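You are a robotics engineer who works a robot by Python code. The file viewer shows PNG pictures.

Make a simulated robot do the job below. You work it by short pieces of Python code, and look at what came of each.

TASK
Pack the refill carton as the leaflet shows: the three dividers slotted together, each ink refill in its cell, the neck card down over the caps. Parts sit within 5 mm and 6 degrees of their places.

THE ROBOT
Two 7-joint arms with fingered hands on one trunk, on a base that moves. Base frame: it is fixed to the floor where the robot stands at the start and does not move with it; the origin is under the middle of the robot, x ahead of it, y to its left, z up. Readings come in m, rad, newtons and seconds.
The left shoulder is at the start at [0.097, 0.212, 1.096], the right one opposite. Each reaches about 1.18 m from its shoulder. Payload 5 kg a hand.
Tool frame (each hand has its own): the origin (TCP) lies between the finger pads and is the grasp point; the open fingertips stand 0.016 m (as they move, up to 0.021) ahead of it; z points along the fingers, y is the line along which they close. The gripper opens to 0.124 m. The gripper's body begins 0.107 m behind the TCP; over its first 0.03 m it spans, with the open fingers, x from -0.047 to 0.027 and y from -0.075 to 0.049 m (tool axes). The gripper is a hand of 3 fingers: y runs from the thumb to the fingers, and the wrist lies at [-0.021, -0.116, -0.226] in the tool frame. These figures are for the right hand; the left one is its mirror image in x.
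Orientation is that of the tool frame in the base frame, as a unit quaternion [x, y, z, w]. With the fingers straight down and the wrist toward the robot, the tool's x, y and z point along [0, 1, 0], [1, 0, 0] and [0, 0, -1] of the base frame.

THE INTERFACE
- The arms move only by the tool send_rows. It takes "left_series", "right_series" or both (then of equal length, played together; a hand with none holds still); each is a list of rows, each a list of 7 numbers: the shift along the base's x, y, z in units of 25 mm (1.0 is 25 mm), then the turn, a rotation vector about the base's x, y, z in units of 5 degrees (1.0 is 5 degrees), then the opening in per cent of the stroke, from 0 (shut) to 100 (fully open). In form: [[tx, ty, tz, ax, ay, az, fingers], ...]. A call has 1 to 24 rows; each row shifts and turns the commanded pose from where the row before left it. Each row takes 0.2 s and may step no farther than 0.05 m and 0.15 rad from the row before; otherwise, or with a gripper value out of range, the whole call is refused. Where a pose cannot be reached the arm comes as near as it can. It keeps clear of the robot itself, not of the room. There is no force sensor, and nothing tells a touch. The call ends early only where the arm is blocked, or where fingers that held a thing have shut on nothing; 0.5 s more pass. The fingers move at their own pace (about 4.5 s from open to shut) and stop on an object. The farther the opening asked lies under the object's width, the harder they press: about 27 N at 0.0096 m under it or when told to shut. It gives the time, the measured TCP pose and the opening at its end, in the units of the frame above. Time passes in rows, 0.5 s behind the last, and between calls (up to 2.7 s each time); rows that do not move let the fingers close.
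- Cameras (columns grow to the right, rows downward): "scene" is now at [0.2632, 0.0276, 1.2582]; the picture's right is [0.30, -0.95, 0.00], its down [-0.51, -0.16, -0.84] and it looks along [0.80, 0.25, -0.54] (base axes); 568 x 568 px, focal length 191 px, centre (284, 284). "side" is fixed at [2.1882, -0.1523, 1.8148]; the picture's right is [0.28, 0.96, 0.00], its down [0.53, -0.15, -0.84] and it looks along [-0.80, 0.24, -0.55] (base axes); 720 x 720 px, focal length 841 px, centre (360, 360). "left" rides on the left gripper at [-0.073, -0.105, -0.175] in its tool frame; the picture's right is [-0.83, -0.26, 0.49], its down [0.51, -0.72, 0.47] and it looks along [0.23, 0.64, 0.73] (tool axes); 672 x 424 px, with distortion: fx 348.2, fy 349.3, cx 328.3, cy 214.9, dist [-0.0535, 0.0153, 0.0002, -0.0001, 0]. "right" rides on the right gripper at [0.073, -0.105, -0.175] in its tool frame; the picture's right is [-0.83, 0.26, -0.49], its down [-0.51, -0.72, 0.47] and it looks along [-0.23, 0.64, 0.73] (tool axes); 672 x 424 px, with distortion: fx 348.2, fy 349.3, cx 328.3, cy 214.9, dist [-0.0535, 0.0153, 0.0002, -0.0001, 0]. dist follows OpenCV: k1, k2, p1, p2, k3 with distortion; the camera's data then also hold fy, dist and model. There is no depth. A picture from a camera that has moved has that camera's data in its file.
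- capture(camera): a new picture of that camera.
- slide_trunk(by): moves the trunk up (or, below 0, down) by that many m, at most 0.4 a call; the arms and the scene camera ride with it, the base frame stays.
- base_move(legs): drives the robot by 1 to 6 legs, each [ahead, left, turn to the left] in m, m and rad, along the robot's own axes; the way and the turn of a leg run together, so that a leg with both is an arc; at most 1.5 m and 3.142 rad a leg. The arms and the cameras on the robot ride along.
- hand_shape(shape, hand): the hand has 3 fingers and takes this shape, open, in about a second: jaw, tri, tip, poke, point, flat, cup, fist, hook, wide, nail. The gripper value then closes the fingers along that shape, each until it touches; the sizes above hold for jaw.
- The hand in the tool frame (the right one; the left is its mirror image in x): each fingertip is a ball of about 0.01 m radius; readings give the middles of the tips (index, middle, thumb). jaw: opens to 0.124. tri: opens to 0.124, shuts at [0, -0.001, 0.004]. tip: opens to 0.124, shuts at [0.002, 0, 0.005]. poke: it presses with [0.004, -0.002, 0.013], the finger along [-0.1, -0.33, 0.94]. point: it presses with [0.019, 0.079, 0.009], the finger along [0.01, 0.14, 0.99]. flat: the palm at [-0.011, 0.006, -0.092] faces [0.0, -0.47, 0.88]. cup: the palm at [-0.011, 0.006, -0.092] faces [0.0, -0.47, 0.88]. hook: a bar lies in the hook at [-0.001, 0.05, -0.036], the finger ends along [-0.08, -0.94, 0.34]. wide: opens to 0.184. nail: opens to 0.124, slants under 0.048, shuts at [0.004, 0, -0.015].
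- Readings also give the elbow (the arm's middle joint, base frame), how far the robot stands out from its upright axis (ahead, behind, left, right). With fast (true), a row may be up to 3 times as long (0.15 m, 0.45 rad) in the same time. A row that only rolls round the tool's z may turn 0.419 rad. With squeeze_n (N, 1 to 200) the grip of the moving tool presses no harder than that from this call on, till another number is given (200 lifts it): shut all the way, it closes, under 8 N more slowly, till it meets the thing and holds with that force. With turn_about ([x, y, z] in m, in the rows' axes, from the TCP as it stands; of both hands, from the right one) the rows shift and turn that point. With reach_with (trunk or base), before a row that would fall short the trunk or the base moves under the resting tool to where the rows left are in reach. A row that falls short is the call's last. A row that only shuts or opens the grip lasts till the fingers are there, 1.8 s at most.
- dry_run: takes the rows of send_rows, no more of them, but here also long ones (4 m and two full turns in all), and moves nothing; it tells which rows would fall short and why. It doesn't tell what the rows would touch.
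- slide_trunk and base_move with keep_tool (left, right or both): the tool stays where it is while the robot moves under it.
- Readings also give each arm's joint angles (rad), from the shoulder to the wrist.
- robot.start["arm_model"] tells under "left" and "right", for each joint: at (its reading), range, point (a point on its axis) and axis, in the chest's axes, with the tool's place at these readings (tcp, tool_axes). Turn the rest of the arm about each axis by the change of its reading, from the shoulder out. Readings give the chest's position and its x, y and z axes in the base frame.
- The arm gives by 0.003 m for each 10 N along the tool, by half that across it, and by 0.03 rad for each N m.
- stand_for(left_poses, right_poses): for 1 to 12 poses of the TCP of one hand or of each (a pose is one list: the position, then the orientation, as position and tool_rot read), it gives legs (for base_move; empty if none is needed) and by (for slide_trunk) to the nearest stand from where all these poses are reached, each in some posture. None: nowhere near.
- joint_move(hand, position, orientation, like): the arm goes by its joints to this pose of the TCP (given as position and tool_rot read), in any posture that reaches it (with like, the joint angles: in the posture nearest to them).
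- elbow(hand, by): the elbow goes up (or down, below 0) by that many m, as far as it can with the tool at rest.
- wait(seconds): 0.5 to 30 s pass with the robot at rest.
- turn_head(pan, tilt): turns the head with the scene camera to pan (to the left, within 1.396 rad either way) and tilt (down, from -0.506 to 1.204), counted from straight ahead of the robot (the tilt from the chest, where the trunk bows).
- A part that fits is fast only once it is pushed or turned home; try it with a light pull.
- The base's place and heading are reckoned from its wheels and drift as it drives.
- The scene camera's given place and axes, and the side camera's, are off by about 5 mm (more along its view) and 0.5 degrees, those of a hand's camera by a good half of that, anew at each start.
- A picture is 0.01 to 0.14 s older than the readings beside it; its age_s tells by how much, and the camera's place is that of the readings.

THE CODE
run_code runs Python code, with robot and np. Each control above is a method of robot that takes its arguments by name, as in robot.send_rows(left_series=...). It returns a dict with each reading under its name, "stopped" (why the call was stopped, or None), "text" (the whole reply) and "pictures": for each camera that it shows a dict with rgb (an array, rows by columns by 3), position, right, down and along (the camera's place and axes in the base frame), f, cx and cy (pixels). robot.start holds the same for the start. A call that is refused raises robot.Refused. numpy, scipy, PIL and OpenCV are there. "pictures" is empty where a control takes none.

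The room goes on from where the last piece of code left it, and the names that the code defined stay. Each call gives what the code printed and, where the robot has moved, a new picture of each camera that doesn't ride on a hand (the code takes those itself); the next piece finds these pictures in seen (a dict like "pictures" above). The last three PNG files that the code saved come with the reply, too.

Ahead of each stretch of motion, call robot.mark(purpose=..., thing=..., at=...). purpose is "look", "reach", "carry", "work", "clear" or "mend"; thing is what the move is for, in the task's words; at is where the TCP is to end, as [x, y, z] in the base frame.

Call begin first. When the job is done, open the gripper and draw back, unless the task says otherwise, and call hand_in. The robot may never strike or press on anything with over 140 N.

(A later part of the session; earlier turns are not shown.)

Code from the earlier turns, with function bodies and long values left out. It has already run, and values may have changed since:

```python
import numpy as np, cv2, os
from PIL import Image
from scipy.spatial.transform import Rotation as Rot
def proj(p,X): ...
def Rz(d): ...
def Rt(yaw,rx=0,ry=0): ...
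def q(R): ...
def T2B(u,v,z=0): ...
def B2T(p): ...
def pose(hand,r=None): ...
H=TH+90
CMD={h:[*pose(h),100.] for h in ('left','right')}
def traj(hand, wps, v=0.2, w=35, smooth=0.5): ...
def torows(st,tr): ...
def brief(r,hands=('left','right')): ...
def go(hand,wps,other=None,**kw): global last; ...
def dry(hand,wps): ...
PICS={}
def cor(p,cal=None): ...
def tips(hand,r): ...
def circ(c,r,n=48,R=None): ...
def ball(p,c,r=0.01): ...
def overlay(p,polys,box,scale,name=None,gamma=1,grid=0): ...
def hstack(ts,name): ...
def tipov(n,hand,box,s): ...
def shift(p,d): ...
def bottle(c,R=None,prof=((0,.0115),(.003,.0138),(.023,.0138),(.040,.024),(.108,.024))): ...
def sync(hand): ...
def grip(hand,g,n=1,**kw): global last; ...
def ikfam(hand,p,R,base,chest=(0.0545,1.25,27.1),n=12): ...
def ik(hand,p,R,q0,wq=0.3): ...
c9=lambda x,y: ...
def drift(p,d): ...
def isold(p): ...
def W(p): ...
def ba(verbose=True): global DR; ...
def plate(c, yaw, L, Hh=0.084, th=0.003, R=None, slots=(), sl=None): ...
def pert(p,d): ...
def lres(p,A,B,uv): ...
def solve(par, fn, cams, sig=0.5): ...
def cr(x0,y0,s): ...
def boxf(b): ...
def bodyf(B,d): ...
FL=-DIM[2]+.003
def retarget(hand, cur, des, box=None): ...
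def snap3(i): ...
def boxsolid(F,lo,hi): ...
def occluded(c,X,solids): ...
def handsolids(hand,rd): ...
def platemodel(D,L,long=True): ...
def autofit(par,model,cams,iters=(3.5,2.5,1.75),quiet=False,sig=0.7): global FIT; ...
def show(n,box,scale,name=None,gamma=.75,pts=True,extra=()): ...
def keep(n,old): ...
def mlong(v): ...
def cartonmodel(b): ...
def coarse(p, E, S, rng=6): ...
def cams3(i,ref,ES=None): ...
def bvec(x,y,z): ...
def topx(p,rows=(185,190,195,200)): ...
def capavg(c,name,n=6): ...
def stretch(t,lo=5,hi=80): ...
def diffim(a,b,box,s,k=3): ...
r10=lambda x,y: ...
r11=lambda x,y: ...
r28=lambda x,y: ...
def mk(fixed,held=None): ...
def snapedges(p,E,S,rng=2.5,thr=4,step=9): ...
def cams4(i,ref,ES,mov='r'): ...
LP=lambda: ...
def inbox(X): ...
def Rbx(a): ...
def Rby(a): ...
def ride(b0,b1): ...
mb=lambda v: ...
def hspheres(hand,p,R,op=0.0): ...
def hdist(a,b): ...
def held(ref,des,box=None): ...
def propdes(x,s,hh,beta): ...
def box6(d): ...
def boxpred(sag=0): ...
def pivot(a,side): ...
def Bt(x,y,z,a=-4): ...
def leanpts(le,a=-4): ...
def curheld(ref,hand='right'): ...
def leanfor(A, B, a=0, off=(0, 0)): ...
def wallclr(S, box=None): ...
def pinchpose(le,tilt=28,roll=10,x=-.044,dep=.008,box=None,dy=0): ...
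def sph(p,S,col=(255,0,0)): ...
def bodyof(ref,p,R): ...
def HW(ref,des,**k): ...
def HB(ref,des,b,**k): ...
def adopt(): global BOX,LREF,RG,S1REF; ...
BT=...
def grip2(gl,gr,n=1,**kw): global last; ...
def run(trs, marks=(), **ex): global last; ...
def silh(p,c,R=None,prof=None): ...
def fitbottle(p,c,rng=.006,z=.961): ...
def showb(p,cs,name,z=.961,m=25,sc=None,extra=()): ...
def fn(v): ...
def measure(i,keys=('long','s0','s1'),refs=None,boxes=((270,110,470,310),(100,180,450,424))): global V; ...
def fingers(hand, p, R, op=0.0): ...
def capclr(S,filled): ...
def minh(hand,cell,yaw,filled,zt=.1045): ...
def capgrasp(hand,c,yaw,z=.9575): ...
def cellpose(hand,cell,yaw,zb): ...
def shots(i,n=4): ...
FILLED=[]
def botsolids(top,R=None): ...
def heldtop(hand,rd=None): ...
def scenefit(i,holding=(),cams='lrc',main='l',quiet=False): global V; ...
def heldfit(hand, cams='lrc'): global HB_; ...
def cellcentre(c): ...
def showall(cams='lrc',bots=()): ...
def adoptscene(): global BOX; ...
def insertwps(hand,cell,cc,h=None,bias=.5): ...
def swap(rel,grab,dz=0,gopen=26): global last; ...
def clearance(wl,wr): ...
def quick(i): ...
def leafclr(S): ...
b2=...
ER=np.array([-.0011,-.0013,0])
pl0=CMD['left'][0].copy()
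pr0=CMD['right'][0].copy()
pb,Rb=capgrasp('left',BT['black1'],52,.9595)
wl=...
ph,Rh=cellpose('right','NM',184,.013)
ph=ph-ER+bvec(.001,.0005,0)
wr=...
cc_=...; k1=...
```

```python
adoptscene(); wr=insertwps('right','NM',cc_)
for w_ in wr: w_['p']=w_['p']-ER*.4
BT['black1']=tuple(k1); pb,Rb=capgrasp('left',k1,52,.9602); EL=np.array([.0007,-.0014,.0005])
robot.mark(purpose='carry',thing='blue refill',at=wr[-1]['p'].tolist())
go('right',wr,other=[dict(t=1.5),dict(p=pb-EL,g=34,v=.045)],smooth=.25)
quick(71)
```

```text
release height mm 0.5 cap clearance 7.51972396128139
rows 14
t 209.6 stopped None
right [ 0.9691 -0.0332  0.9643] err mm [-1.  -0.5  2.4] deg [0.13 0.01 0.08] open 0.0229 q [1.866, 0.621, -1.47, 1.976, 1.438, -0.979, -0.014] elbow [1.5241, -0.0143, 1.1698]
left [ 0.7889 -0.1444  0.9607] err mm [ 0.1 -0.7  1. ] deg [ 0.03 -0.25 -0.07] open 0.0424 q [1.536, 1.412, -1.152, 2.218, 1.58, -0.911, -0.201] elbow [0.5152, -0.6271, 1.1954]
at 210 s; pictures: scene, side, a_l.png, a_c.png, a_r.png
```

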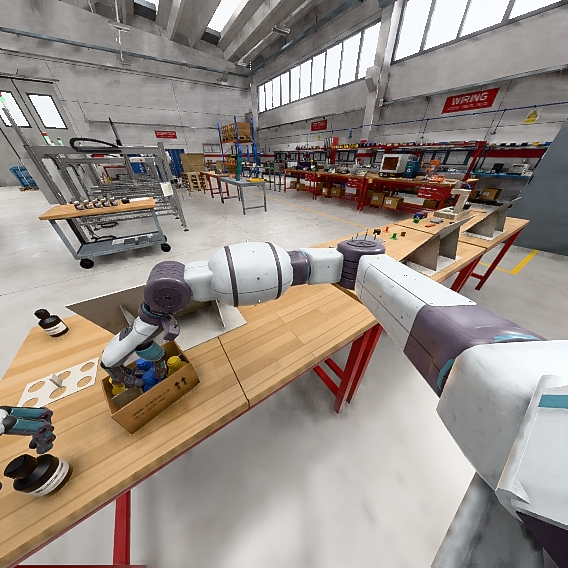

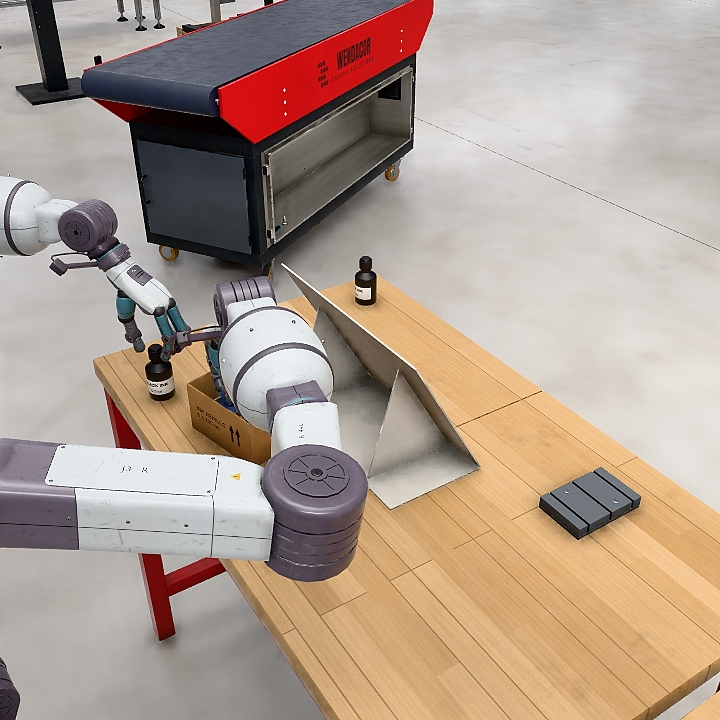

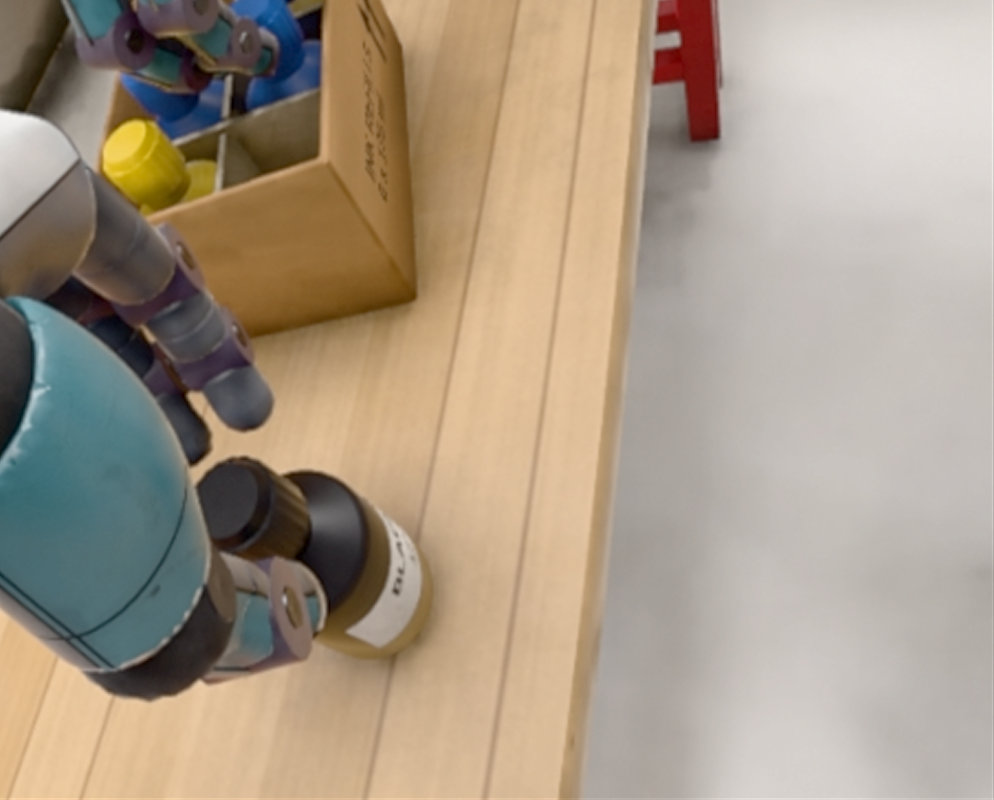

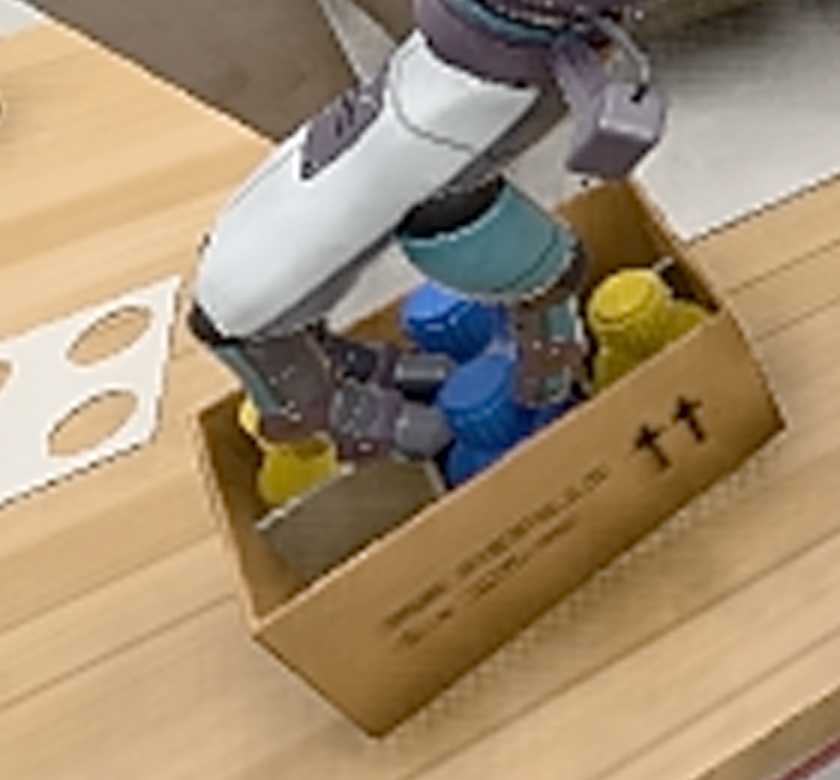

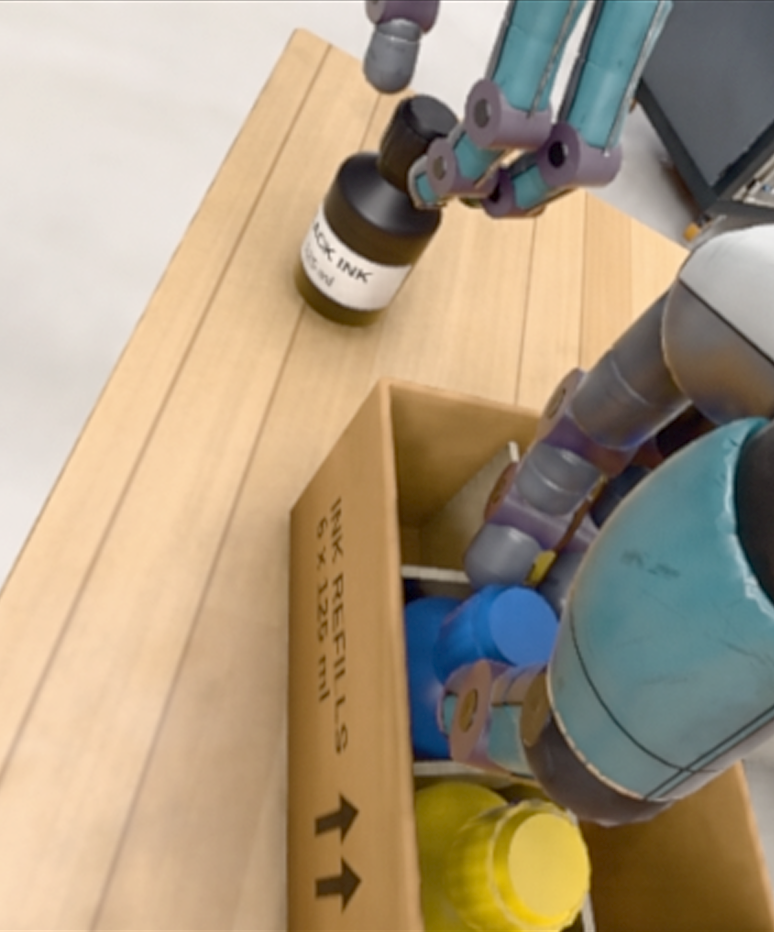

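```python
pl0=CMD['left'][0].copy(); pr0=CMD['right'][0].copy(); PARK=T2B(.69,.085,1.03)
wr=[dict(p=pr0+[0,0,.034],v=.07),dict(p=pr0+bvec(.05,-.01,.06),v=.16),dict(p=PARK,R=Rt(175),g=44,v=.2)]
ph,Rh=cellpose('left','FR',47,.015); ph=ph-EL+bvec(-.002,0,0)
wl=[dict(p=pl0+[0,0,.02],v=.06),dict(p=np.r_[(pl0*.85+ph*.15)[:2],ph[2]+.016],v=.14),dict(p=ph+bvec(-.006,-.008,.02),R=Rh,v=.16),dict(p=ph+[0,0,.015],t=.15),dict(p=ph,t=.3)]
ok=clearance(wl,wr); print(leafclr(hspheres('left',ph,Rh,.012)))
if leafclr(hspheres('left',ph,Rh,.012))>.015:
    robot.mark(purpose='clear',thing='blue refill',at=PARK.tolist())
    if swap('right','left',-.0015):
        FILLED.append('NM')
        robot.mark(purpose='carry',thing='black refill',at=cellpose('left','FR',47,FL+.005)[0].tolist())
        go('right',wr,other=wl)
        shots(72); LASTI=72; scenefit(72,['left'],main='l'); heldfit('left'); cc_=cellcentre('FR'); showall(bots=[(HB_['t'],HB_['R'])])
```

```text
rows l,r 18 13
hands 0.103 leaflet 0.045
0.05
t 211.2 stopped None
left [ 0.7888 -0.1442  0.9604] err mm [ 0.  -0.5  0.7] deg [ 0.03 -0.25 -0.07] open 0.0236 q [1.536, 1.412, -1.152, 2.218, 1.58, -0.909, -0.201] elbow [0.5152, -0.6271, 1.1954]
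right [ 0.9689 -0.0325  0.9597] err mm [-1.2  0.2 -0.7] deg [0.13 0.01 0.16] open 0.0323 q [1.862, 0.621, -1.471, 1.976, 1.435, -0.977, -0.014] elbow [1.5261, -0.02, 1.1672]
[[-0.0088, 0.0191, 0.0038], [0.0152, 0.0224, 0.0044], [-0.0004, -0.0208, 0.0033]] [[0.0093, 0.0249, 0.0054], [-0.0166, 0.0248, 0.0047], [-0.0006, -0.0252, 0.0026]]
rows 18
t 215.2 stopped None
right [1.2423 0.0004 1.0306] err mm [-1.6  0.3  0.6] deg [0.25 0.07 0.22] open 0.0535 q [1.88, 1.22, -1.342, 2.19, 1.728, -1.037, -0.274] elbow [1.7645, -0.1645, 1.2176]
left [0.9968 0.0433 1.0705] err mm [ 0.8 -1.1 -0.5] deg [-0.08 -0.21 -0.18] open 0.0216 q [1.819, 0.756, -1.164, 1.955, 1.436, -1.218, 0.12] elbow [0.5992, -0.3246, 1.1714]
coarse left (np.float64(-0.5), np.float64(1.5))
coarse right (np.float64(-0.5), np.float64(0.0))
coarse scene (np.float64(0.5), np.float64(0.5))
n {'l': 79, 'r': 63, 'c': 49} med 0.2
box [958.3  -5.9 952.1] [29.37] +- [0.9 0.9 0.4] [0.18]
long [  1.    0.4 -95.2] [0.37 0.1  0.98] +- [0.7 0.5 0.4] [0.35 0.28 0.28]
s0 [ 28.8   0.7 -95.6] [-0.11  0.03 90.18] +- [0.5 1.  0.4] [0.35 0.29 0.26]
s1 [-27.4  -0.1 -95.4] [-0.04 -0.01 89.21] +- [0.7 1.  0.5] [0.36 0.3  0.83]
@l [ 0.4 -0.3 -0.1] [ 0.08  0.03 -0.04]
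@r [-1.2  0.4 -0.2] [ 0.03 -0.09  0.03]
@c [ 0.1  0.3 -0.9] [-0.01 -0.04 -0.04]
held n {'l': 58, 'r': 42, 'c': 66} top [ 58.1  27.8 121.9] bottom [57.8 25.8 12.9] dtop [ 1.9  0.6 -0.2]
cell FR width mm 53.9 53.1 centre 57.0 28.9
at 215 s; pictures: scene, side, a_l.png, a_r.png, a_c.png
```

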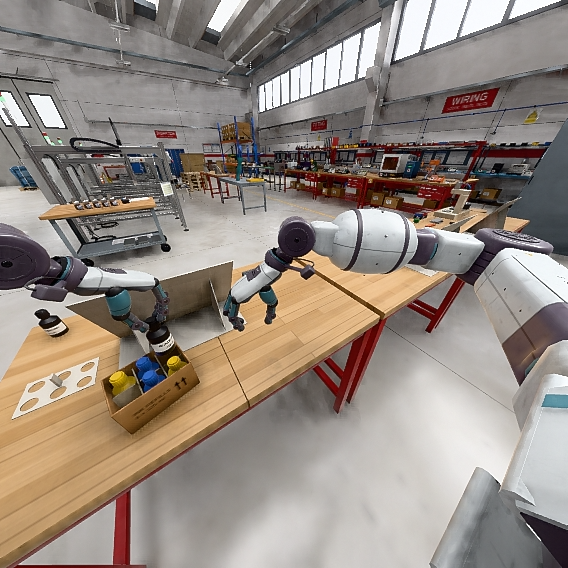

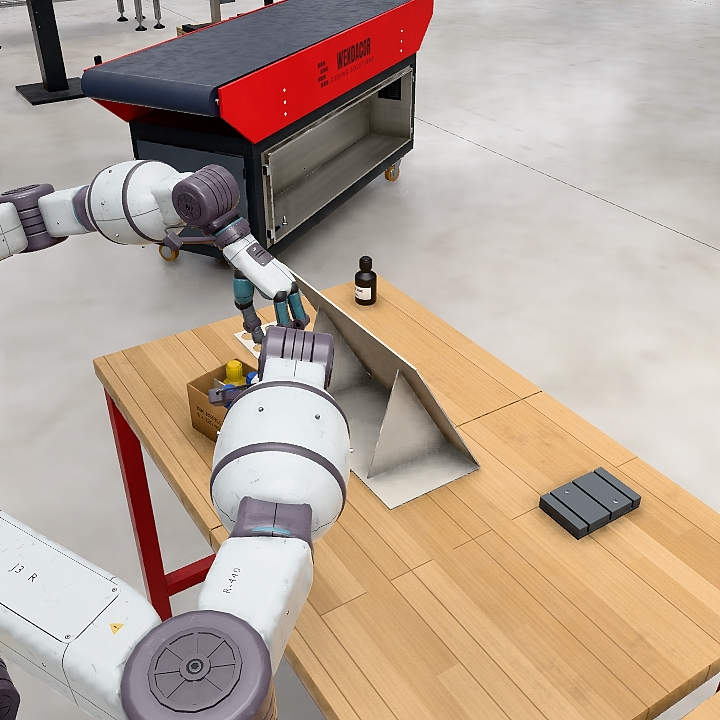

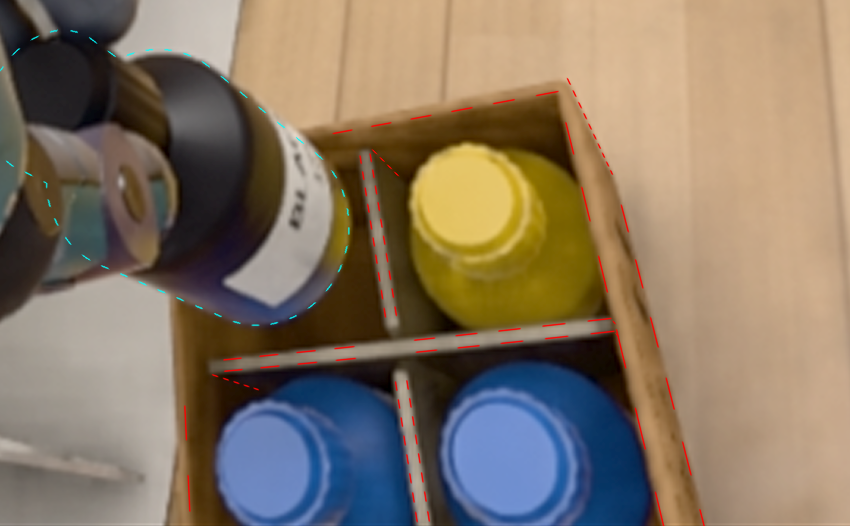

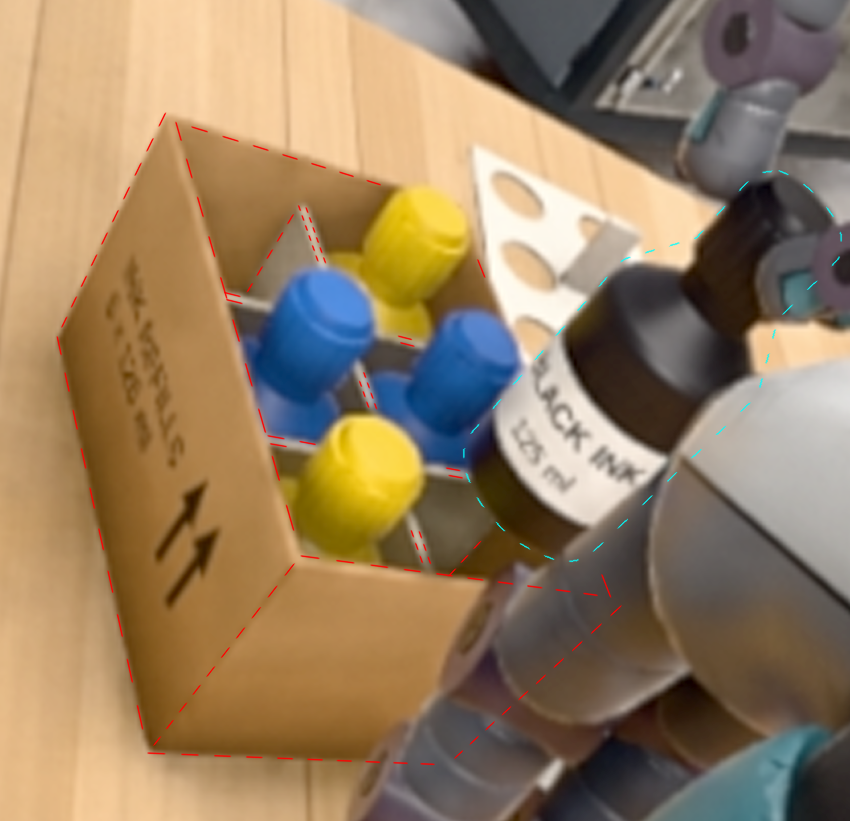

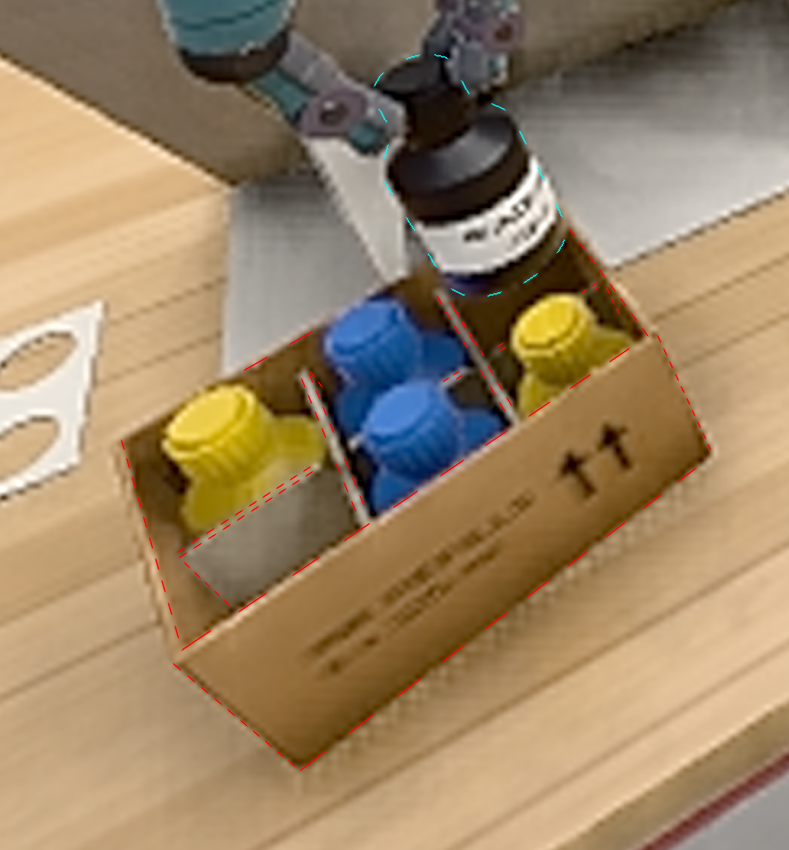

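```python
import os
print(list(PICS.keys())[:90]); print(sorted(f for f in os.listdir('.') if f.endswith('.png')))
# front face of the leaflet: from its top edge down to the far foot
Q=np.array([T2B(.73,.307,1.115),T2B(.31,.307,1.115),T2B(.31,.447,.857),T2B(.73,.447,.857)]); nrm=np.cross(Q[3]-Q[0],Q[1]-Q[0]); nrm/=np.linalg.norm(nrm)*np.sign(nrm[2]); cen=Q.mean(0); sc_=[]
for k,p in PICS.items():
    try: pw_=W(k)
    except Exception: continue
    d=pw_['position']-cen; c=d@nrm/np.linalg.norm(d)
    if c>.15 and (-d)@pw_['along']>0:
        uv=proj(pw_,cen)[0]; hh,ww=p['rgb'].shape[:2]
        if 0<uv[0]<ww and 0<uv[1]<hh: sc_.append((round(c**.5*p['f']/np.linalg.norm(d)),k))
print(sorted(sc_)[::-1][:12])
```

```text
['r1', 'l1', 'c1', 'l2', 's2', 'c0', 's0', 'l0', 'r0', 'l3', 's3', 's3b', 'l3b', 'c3', 'l4', 's4', 'l5', 's5', 'l6', 's6', 'l7', 's7', 'c7', 'l8', 'r8', 'c8', 's8', 'l9', 'r9', 'c9', 's9', 'r10', 's10', 'r11', 's11', 'r12', 's12', 'r13', 's13', 'l13', 'c13', 'r14', 'l14', 'c14', 's14', 'r15', 'l15', 'c15', 's15', 'r16', 'l16', 'c16', 's16', 'r17', 'l17', 'c17', 's17', 'r18', 'l18', 'c18', 's18', 'r19', 'l19', 'c19', 's19', 'l20', 'l21', 'l22', 'r23', 'l23', 'c23', 'l24', 'l25', 'r26', 'l26', 'c26', 'l27', 'r28', 'l28', 'c28', 's28', 'r29', 'r30', 's30', 'r31', 'l31', 'c31', 's31', 'r32', 'l32']
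['a.png', 'a_c.png', 'a_l.png', 'a_l2.png', 'a_r.png', 'a_s.png', 'b.png', 'c.png', 'l.png', 'r.png', 's.png']
[(966, 'l2'), (565, 'l0'), (479, 'l1'), (422, 'l7'), (106, 'c7'), (106, 'c3'), (106, 'c1'), (99, 'c0')]
at 215 s; pictures: none, as the robot has not moved
```

```python
p=W('l2'); a,b=np.meshgrid(np.linspace(-.03,1.03,1260),np.linspace(-.03,1.03,900))
X=Q[0]+a.reshape(-1,1)*(Q[1]-Q[0])+b.reshape(-1,1)*(Q[3]-Q[0]); uv=proj(p,X).reshape(900,1260,2).astype(np.float32)-.5
Image.fromarray(cv2.remap(p['rgb'],uv[...,0],uv[...,1],cv2.INTER_CUBIC)).save('a.png')
```

```text
at 215 s; pictures: a.png
```

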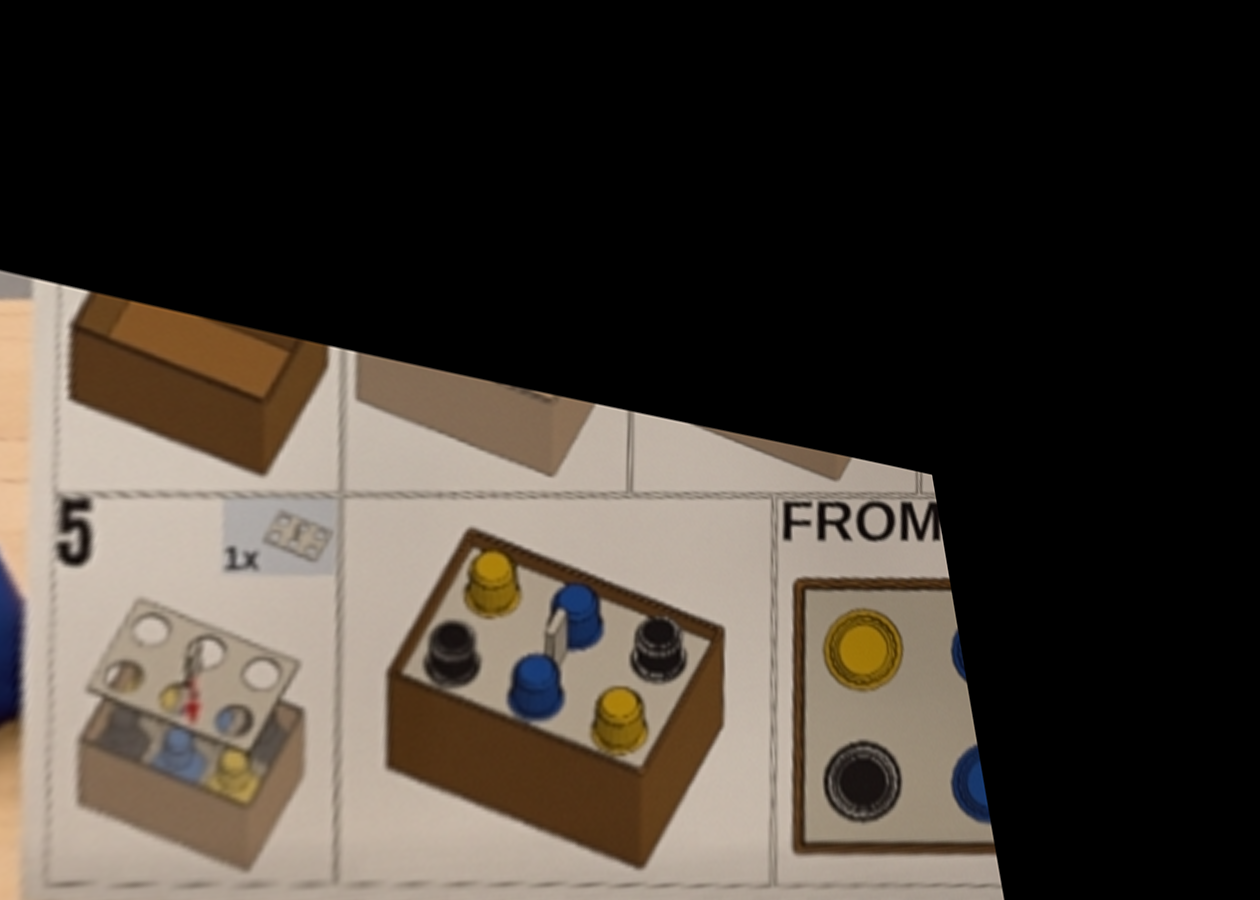

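```python
adoptscene(); HB_['bot']=HB_['bot']+[-.0002,-.0001,.0005]; wl=insertwps('left','FR',cc_,bias=.9)
robot.mark(purpose='carry',thing='black refill',at=wl[-1]['p'].tolist())
go('left',wl,smooth=.25)
quick(73)
p=W('s73'); k2=fitbottle(p,BT['black2'],z=.9625); k2c=fitbottle(FIT['cp']['c'],BT['black2'],z=.9625)
for y in(106,120):
    pb,Rb=capgrasp('left',BT['black2'],y,.9595)
    print(robot.stand_for(left_poses=[list(pb)+list(Rot.from_matrix(Rb).as_quat()),list(pb+[0,0,.05])+list(Rot.from_matrix(Rb).as_quat())])['text'])
dry('left',[dict(p=CMD['left'][0]+[0,0,.06]),dict(p=T2B(.17,.2,1.04),R=Rt(85)),dict(p=pb+[0,0,.04],R=Rb),dict(p=pb)])
```

```text
release height mm 4.500000000000001 cap clearance 4.828709829290321
rows 14
t 218.4 stopped None
left [0.9936 0.044  0.9663] err mm [-0.9 -1.4 -0.1] deg [-0.03  0.14  0.  ] open 0.0221 q [1.686, 0.773, -1.227, 1.96, 1.3, -1.094, 0.093] elbow [0.6002, -0.3458, 1.1228]
shift mm [-1.5  1.2] score 8.84 n 90
shift mm [ 6.3 -2.9] score 7.7 n 55
legs: [[0.225, 0.0, 0.0]]
by: 0.0
legs: [[0.225, 0.0, 0.0]]
by: 0.0
left hand would fall short: row 3, 4 (row 3: the arm is stretched; short by 0.011 m and 0.017 rad; the last pose is in reach with the trunk moved by -0.05 m; with reach_with the robot looks for a place from which the rows are in reach)
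left fingertips at the last pose, as now bent (base frame): [[0.545, 0.374, 0.956], [0.523, 0.365, 0.956], [0.559, 0.337, 0.957]]
at 218 s; pictures: scene, side, a_l.png, a_c.png, a_r.png
```

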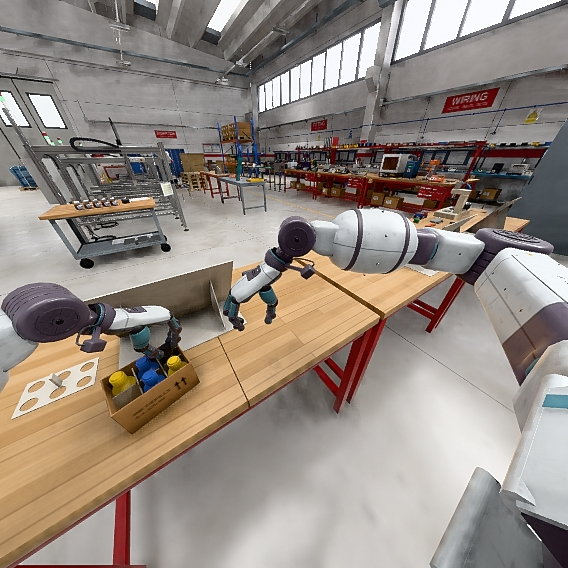

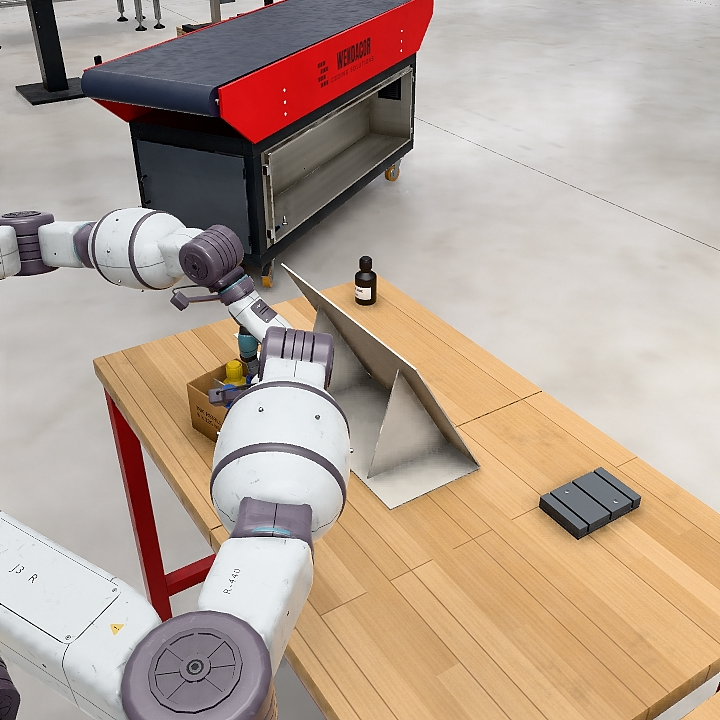

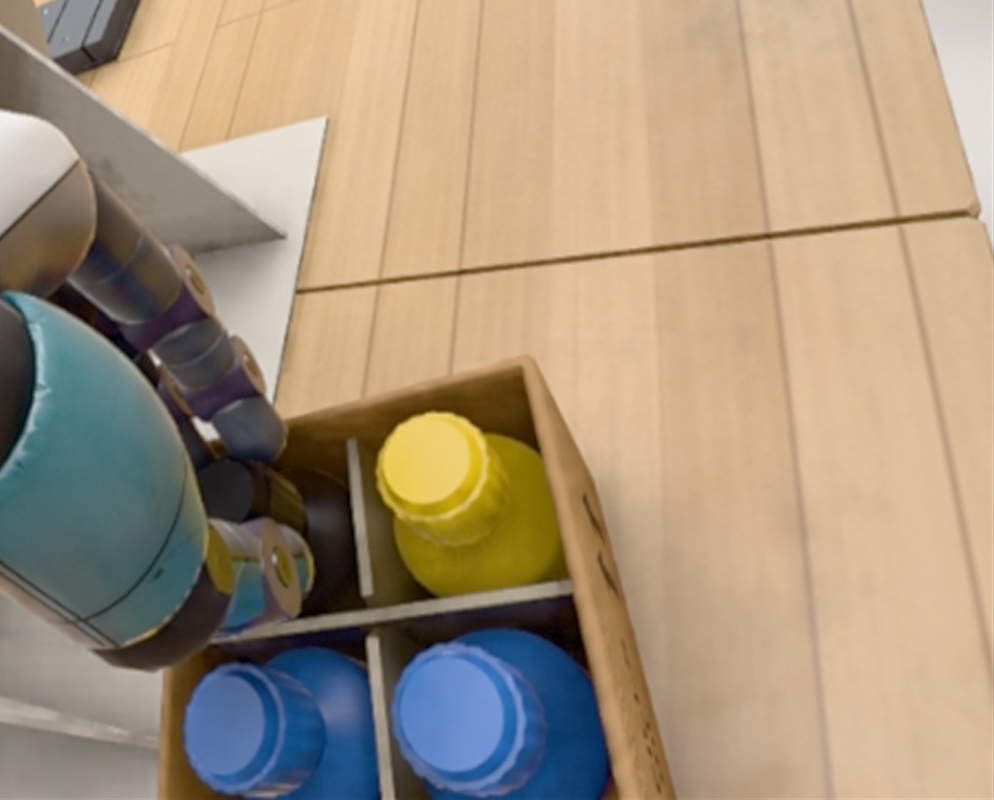

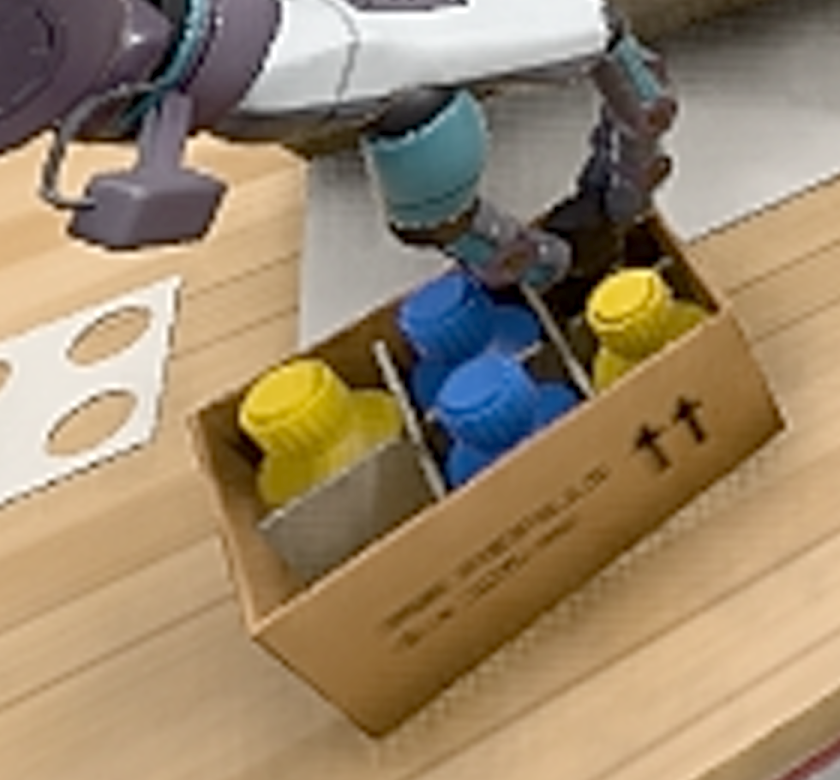

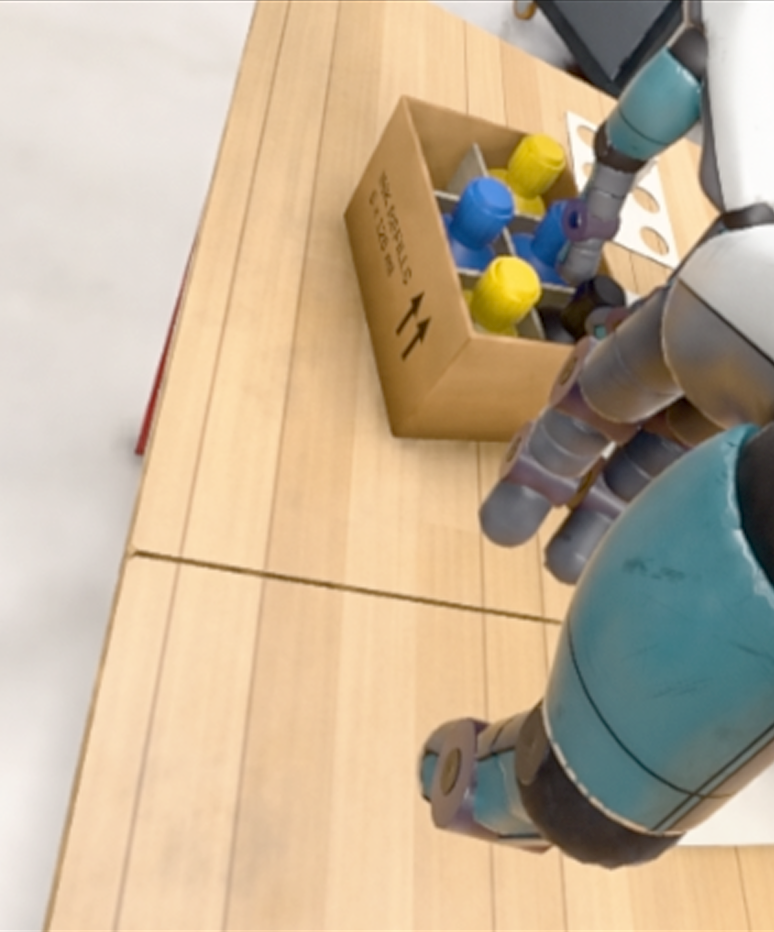

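```python
pl0=CMD['left'][0].copy(); pb,Rb=capgrasp('left',BT['black2'],106,.9595)
wl=[dict(p=pl0+[0,0,.032],v=.07),dict(p=pl0+bvec(-.05,0,.06),v=.16),dict(p=T2B(.21,.21,1.055),R=Rt(80),v=.24),dict(p=T2B(.125,.37,1.075),R=Rt(100),g=44,v=.22)]
print([leafclr(hspheres('left',a[0],a[1],.045)) for a in traj('left',wl)])
robot.mark(purpose='clear',thing='black refill',at=(pl0+[0,0,.032]).tolist())
if swap('left',None,-.0008,gopen=25):
    FILLED.append('FR')
    robot.mark(purpose='reach',thing='black refill',at=pb.tolist())
    go('left',wl)
    shots(74)
    overlay(PICS['l74'],[],(220,110,672,424),3,'a_l.png',1.2)
    overlay(PICS['r74'],[],(230,20,430,220),5,'a_r.png',1.)
```

```text
[np.float64(0.044), np.float64(0.044), np.float64(0.044), np.float64(0.047), np.float64(0.05), np.float64(0.048), np.float64(0.042), np.float64(0.034), np.float64(0.032), np.float64(0.058), np.float64(0.074), np.float64(0.095), np.float64(0.118), np.float64(0.139), np.float64(0.153), np.float64(0.158)]
t 219.8 stopped None
left [0.9936 0.0439 0.966 ] err mm [-0.9 -1.5  0.4] deg [-0.03  0.14  0.  ] open 0.0306 q [1.686, 0.773, -1.227, 1.96, 1.299, -1.094, 0.093] elbow [0.6002, -0.3458, 1.1228]
right [1.2423 0.0002 1.0307] err mm [-1.6  0.1  0.7] deg [0.25 0.07 0.22] open 0.0535 q [1.881, 1.22, -1.34, 2.19, 1.73, -1.038, -0.274] elbow [1.7653, -0.1641, 1.2163]
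[[-0.0085, 0.0245, 0.0046], [0.0157, 0.0249, 0.0044], [-0.0005, -0.0249, 0.004]] [[0.0084, 0.0374, 0.0044], [-0.0163, 0.0376, 0.0056], [-0.0003, -0.0371, 0.0023]]
rows 16
t 223.5 stopped None
left [0.6202 0.1156 1.0746] err mm [-1.6 -0.6 -0.4] deg [ 0.02 -0.23 -0.36] open 0.0541 q [1.838, 0.991, -1.136, 1.567, 1.194, -1.236, 0.431] elbow [0.5469, -0.4263, 1.1936]
at 224 s; pictures: scene, side, a_l.png, a_r.png
```

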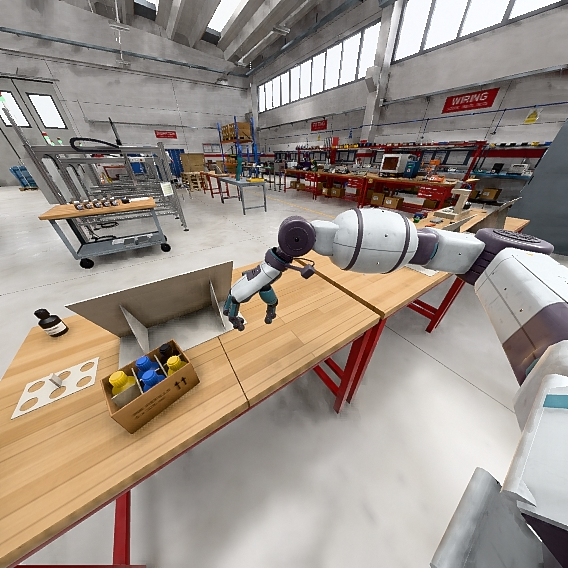

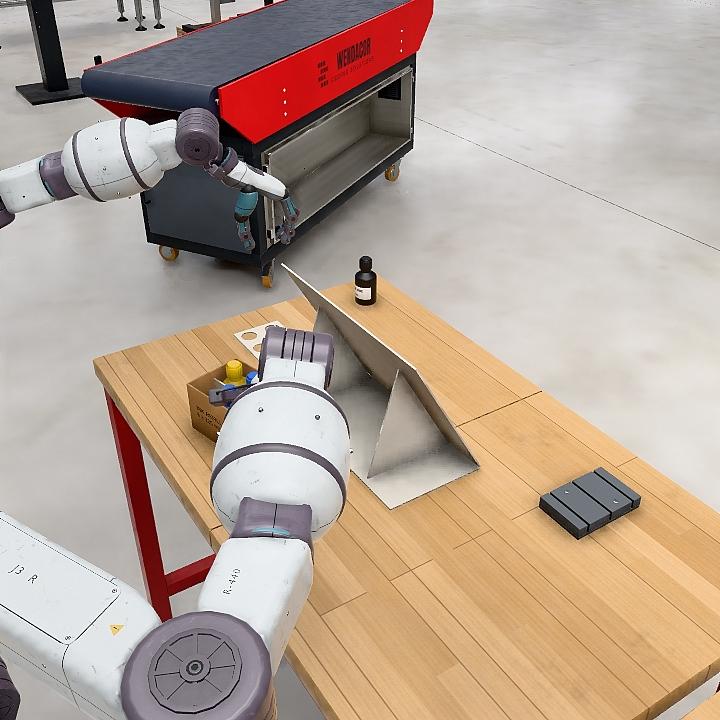

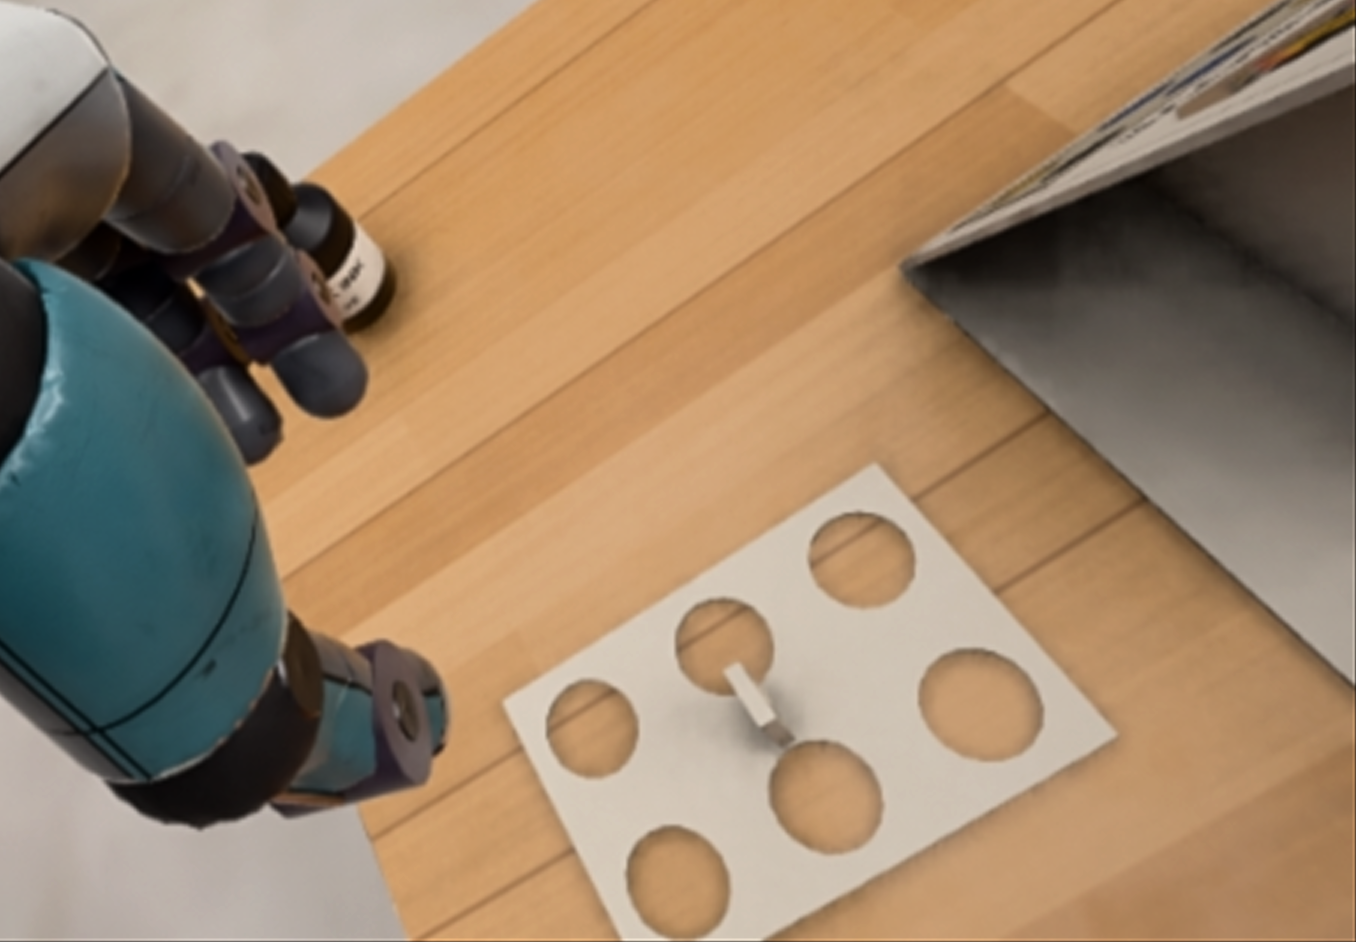

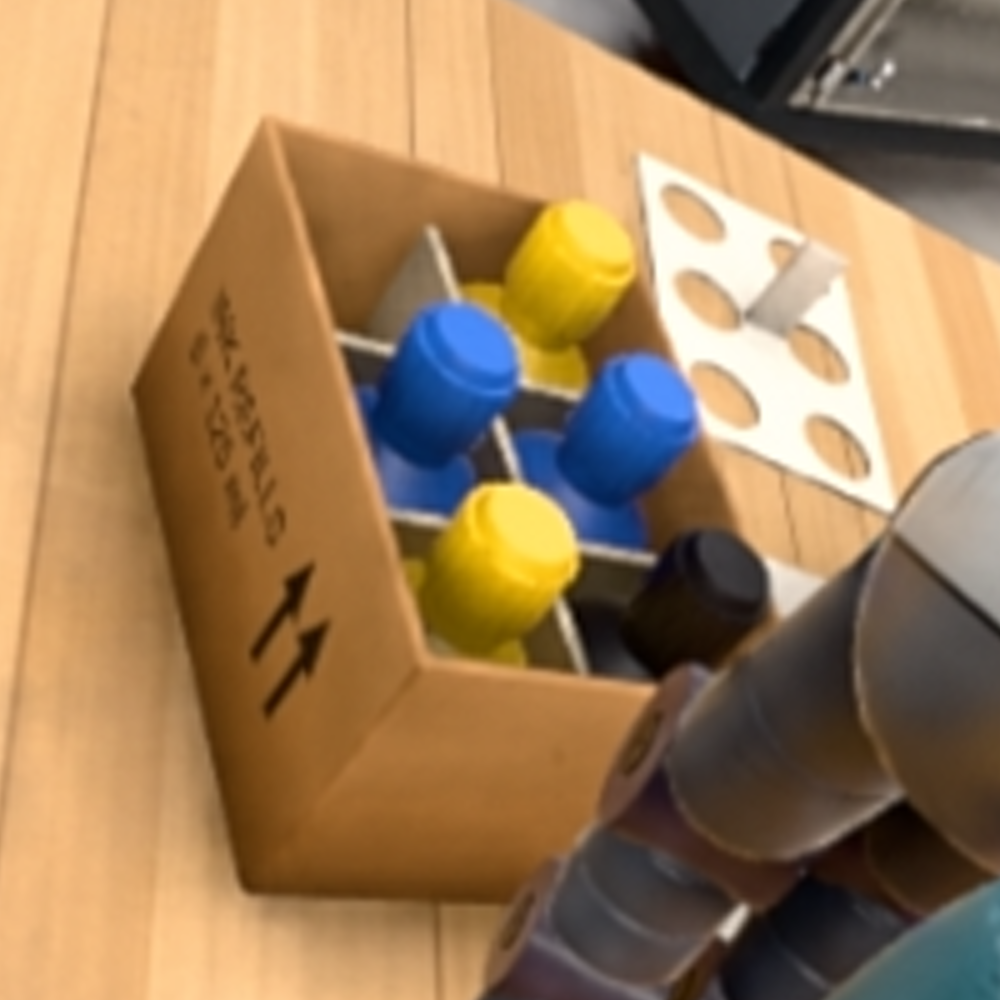

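```python
pl_=CMD['left'][0].copy()
last=robot.slide_trunk(by=-.06,keep_tool='right'); print(last['text']); brief(last)
for h in('left','right'): CMD[h][:2]=pose(h)
wl=[dict(p=pb+Rz(H)@[-.02,0,.05],R=Rb,v=.22),dict(p=pb+[0,0,.035],v=.08)]
dry('left',wl+[dict(p=pb),dict(p=pb+[0,0,.03])]); print(ik('left',pb,Rb,last['left_joint angles']),ik('left',*cellpose('left','NL',66,FL),last['left_joint angles']))
```

```text
t: 225.1
left_position: [0.6213, 0.1157, 1.0157]
left_tool_rot: [-0.084, 0.996, 0.002, -0.001]
left_opening: 0.054
left_shape: jaw
left_fingertips: [[-0.0082, 0.0356, 0.0058], [0.0146, 0.0363, 0.0058], [0.0007, -0.0373, 0.0024]]
left_joint angles: [1.573, 0.85, -0.604, 1.613, 0.969, -1.478, 0.319]
left_elbow: [0.5744, -0.3927, 1.0329]
right_position: [1.2426, 0.0021, 1.0322]
right_tool_rot: [-0.677, 0.736, 0.002, 0.001]
right_opening: 0.0537
right_shape: jaw
right_fingertips: [[0.0084, 0.0374, 0.0044], [-0.0163, 0.0376, 0.0056], [-0.0003, -0.0371, 0.0023]]
right_joint angles: [2.016, 1.223, -1.264, 2.203, 1.808, -1.131, -0.236]
right_elbow: [1.7636, -0.1505, 1.1698]
trunk travel left (down, up): [-0.374, 0.19]
robot x, y, heading: [1.2157, -0.6041, 1.86]
stands out: [0.939, 0.279, 0.653, 0.735]
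chest position: [1.199, -0.5386, 1.1897]
chest axes: [[-0.2408, 0.8197, -0.5198], [-0.9595, -0.2818, 0.0001], [-0.1464, 0.4987, 0.8543]]
head pan, tilt: [-0.599, 0.602]
t 225.1 stopped None
left [0.6213 0.1157 1.0157] err mm [ -0.5  -0.5 -59.3] deg [ 0.22  0.13 -0.36] open 0.054 q [1.573, 0.85, -0.604, 1.613, 0.969, -1.478, 0.319] elbow [0.5744, -0.3927, 1.0329]
right [1.2426 0.0021 1.0322] err mm [-1.3  2.   2.2] deg [0.25 0.07 0.22] open 0.0537 q [2.016, 1.223, -1.264, 2.203, 1.808, -1.131, -0.236] elbow [1.7636, -0.1505, 1.1698]
left hand would fall short: row 4 (row 4: the arm is stretched; short by 0.021 m and 0.0 rad; the last pose is in reach with the trunk moved by -0.05 m; with reach_with the robot looks for a place from which the rows are in reach)
left fingertips at the last pose, as now bent (base frame): [[0.547, 0.391, 0.984], [0.523, 0.386, 0.984], [0.559, 0.318, 0.986]]
(array([ 2.06,  0.24, -0.61,  0.16,  0.74, -1.  , -0.19]), np.float64(0.71), array([0.19, 0.07, 1.18]), array([0.1 , 0.5 , 1.18])) (array([ 1.33,  0.82, -0.6 ,  2.3 ,  1.09, -1.54,  0.38]), np.float64(0.0), array([-0.05, -0.14,  0.96]), array([0.28, 0.04, 1.19]))
at 225 s; pictures: scene, side
```

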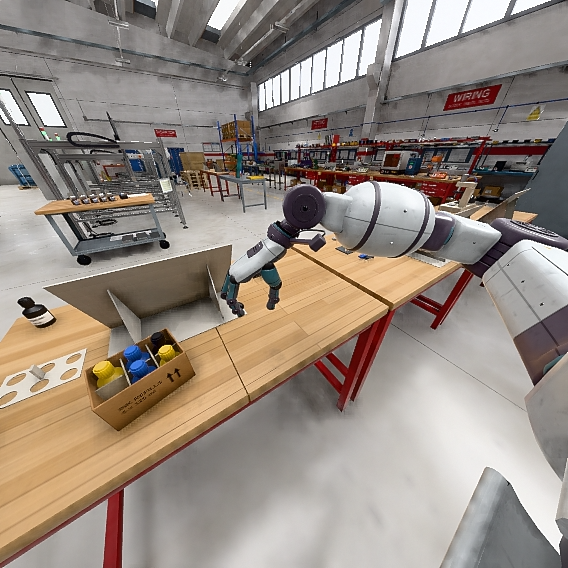

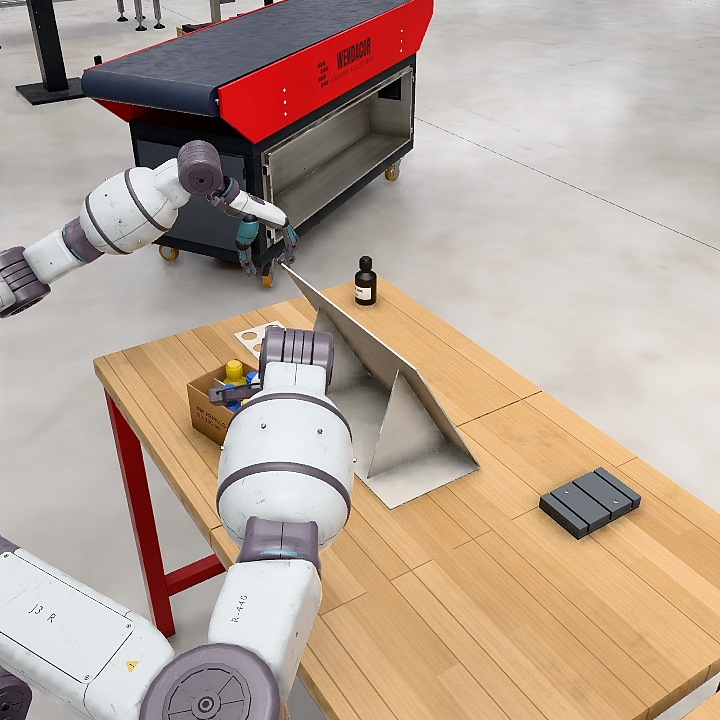

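```python
last=robot.base_move(legs=[[.05,0,0]]); print(last['stopped'],last['robot x, y, heading']); brief(last)
for h in('left','right'): CMD[h][:2]=pose(h)
wl=[dict(p=pb+Rz(H)@[-.02,0,.05],R=Rb,v=.22),dict(p=pb+[0,0,.035],v=.08)]
r=robot.dry_run(left_series=torows(CMD['left'],[(pb+[0,0,z],Rb,44) for z in(.05,0,.03)])); print(r['text'])
if 'every row' in r['text'] and not last['stopped']:
    go('left',wl); shots(75)
    k2=fitbottle(W('l75'),BT['black2'],z=.9625,rng=.009); showb(W('l75'),[k2],'a_l.png',z=.9625,m=70)
```

```text
None [1.2073, -0.5549, 1.858]
t 226.7 stopped None
left [0.6085 0.1614 1.0166] err mm [-12.8  45.7   0.9] deg [-0.01  0.11  0.  ] open 0.054 q [1.574, 0.85, -0.606, 1.613, 0.969, -1.48, 0.319] elbow [0.5624, -0.3454, 1.0341]
right [1.2289 0.0474 1.0324] err mm [-13.7  45.3   0.2] deg [0. 0. 0.] open 0.0537 q [2.016, 1.222, -1.265, 2.201, 1.808, -1.129, -0.236] elbow [1.7478, -0.1022, 1.1684]
every row is in reach
left fingertips at the last pose, as now bent (base frame): [[0.546, 0.392, 0.983], [0.522, 0.387, 0.983], [0.557, 0.319, 0.986]]
rows 9
t 228.9 stopped None
left [0.5469 0.3533 0.992 ] err mm [-0.7 -2.  -2.5] deg [-0.23 -0.03 -0.02] open 0.054 q [1.874, 0.464, -0.693, 0.773, 0.789, -1.257, 0.075] elbow [0.6687, -0.1746, 1.1003]
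shift mm [-0.6 -0.4] score 5.51 n 66
at 229 s; pictures: scene, side, a_l.png
```

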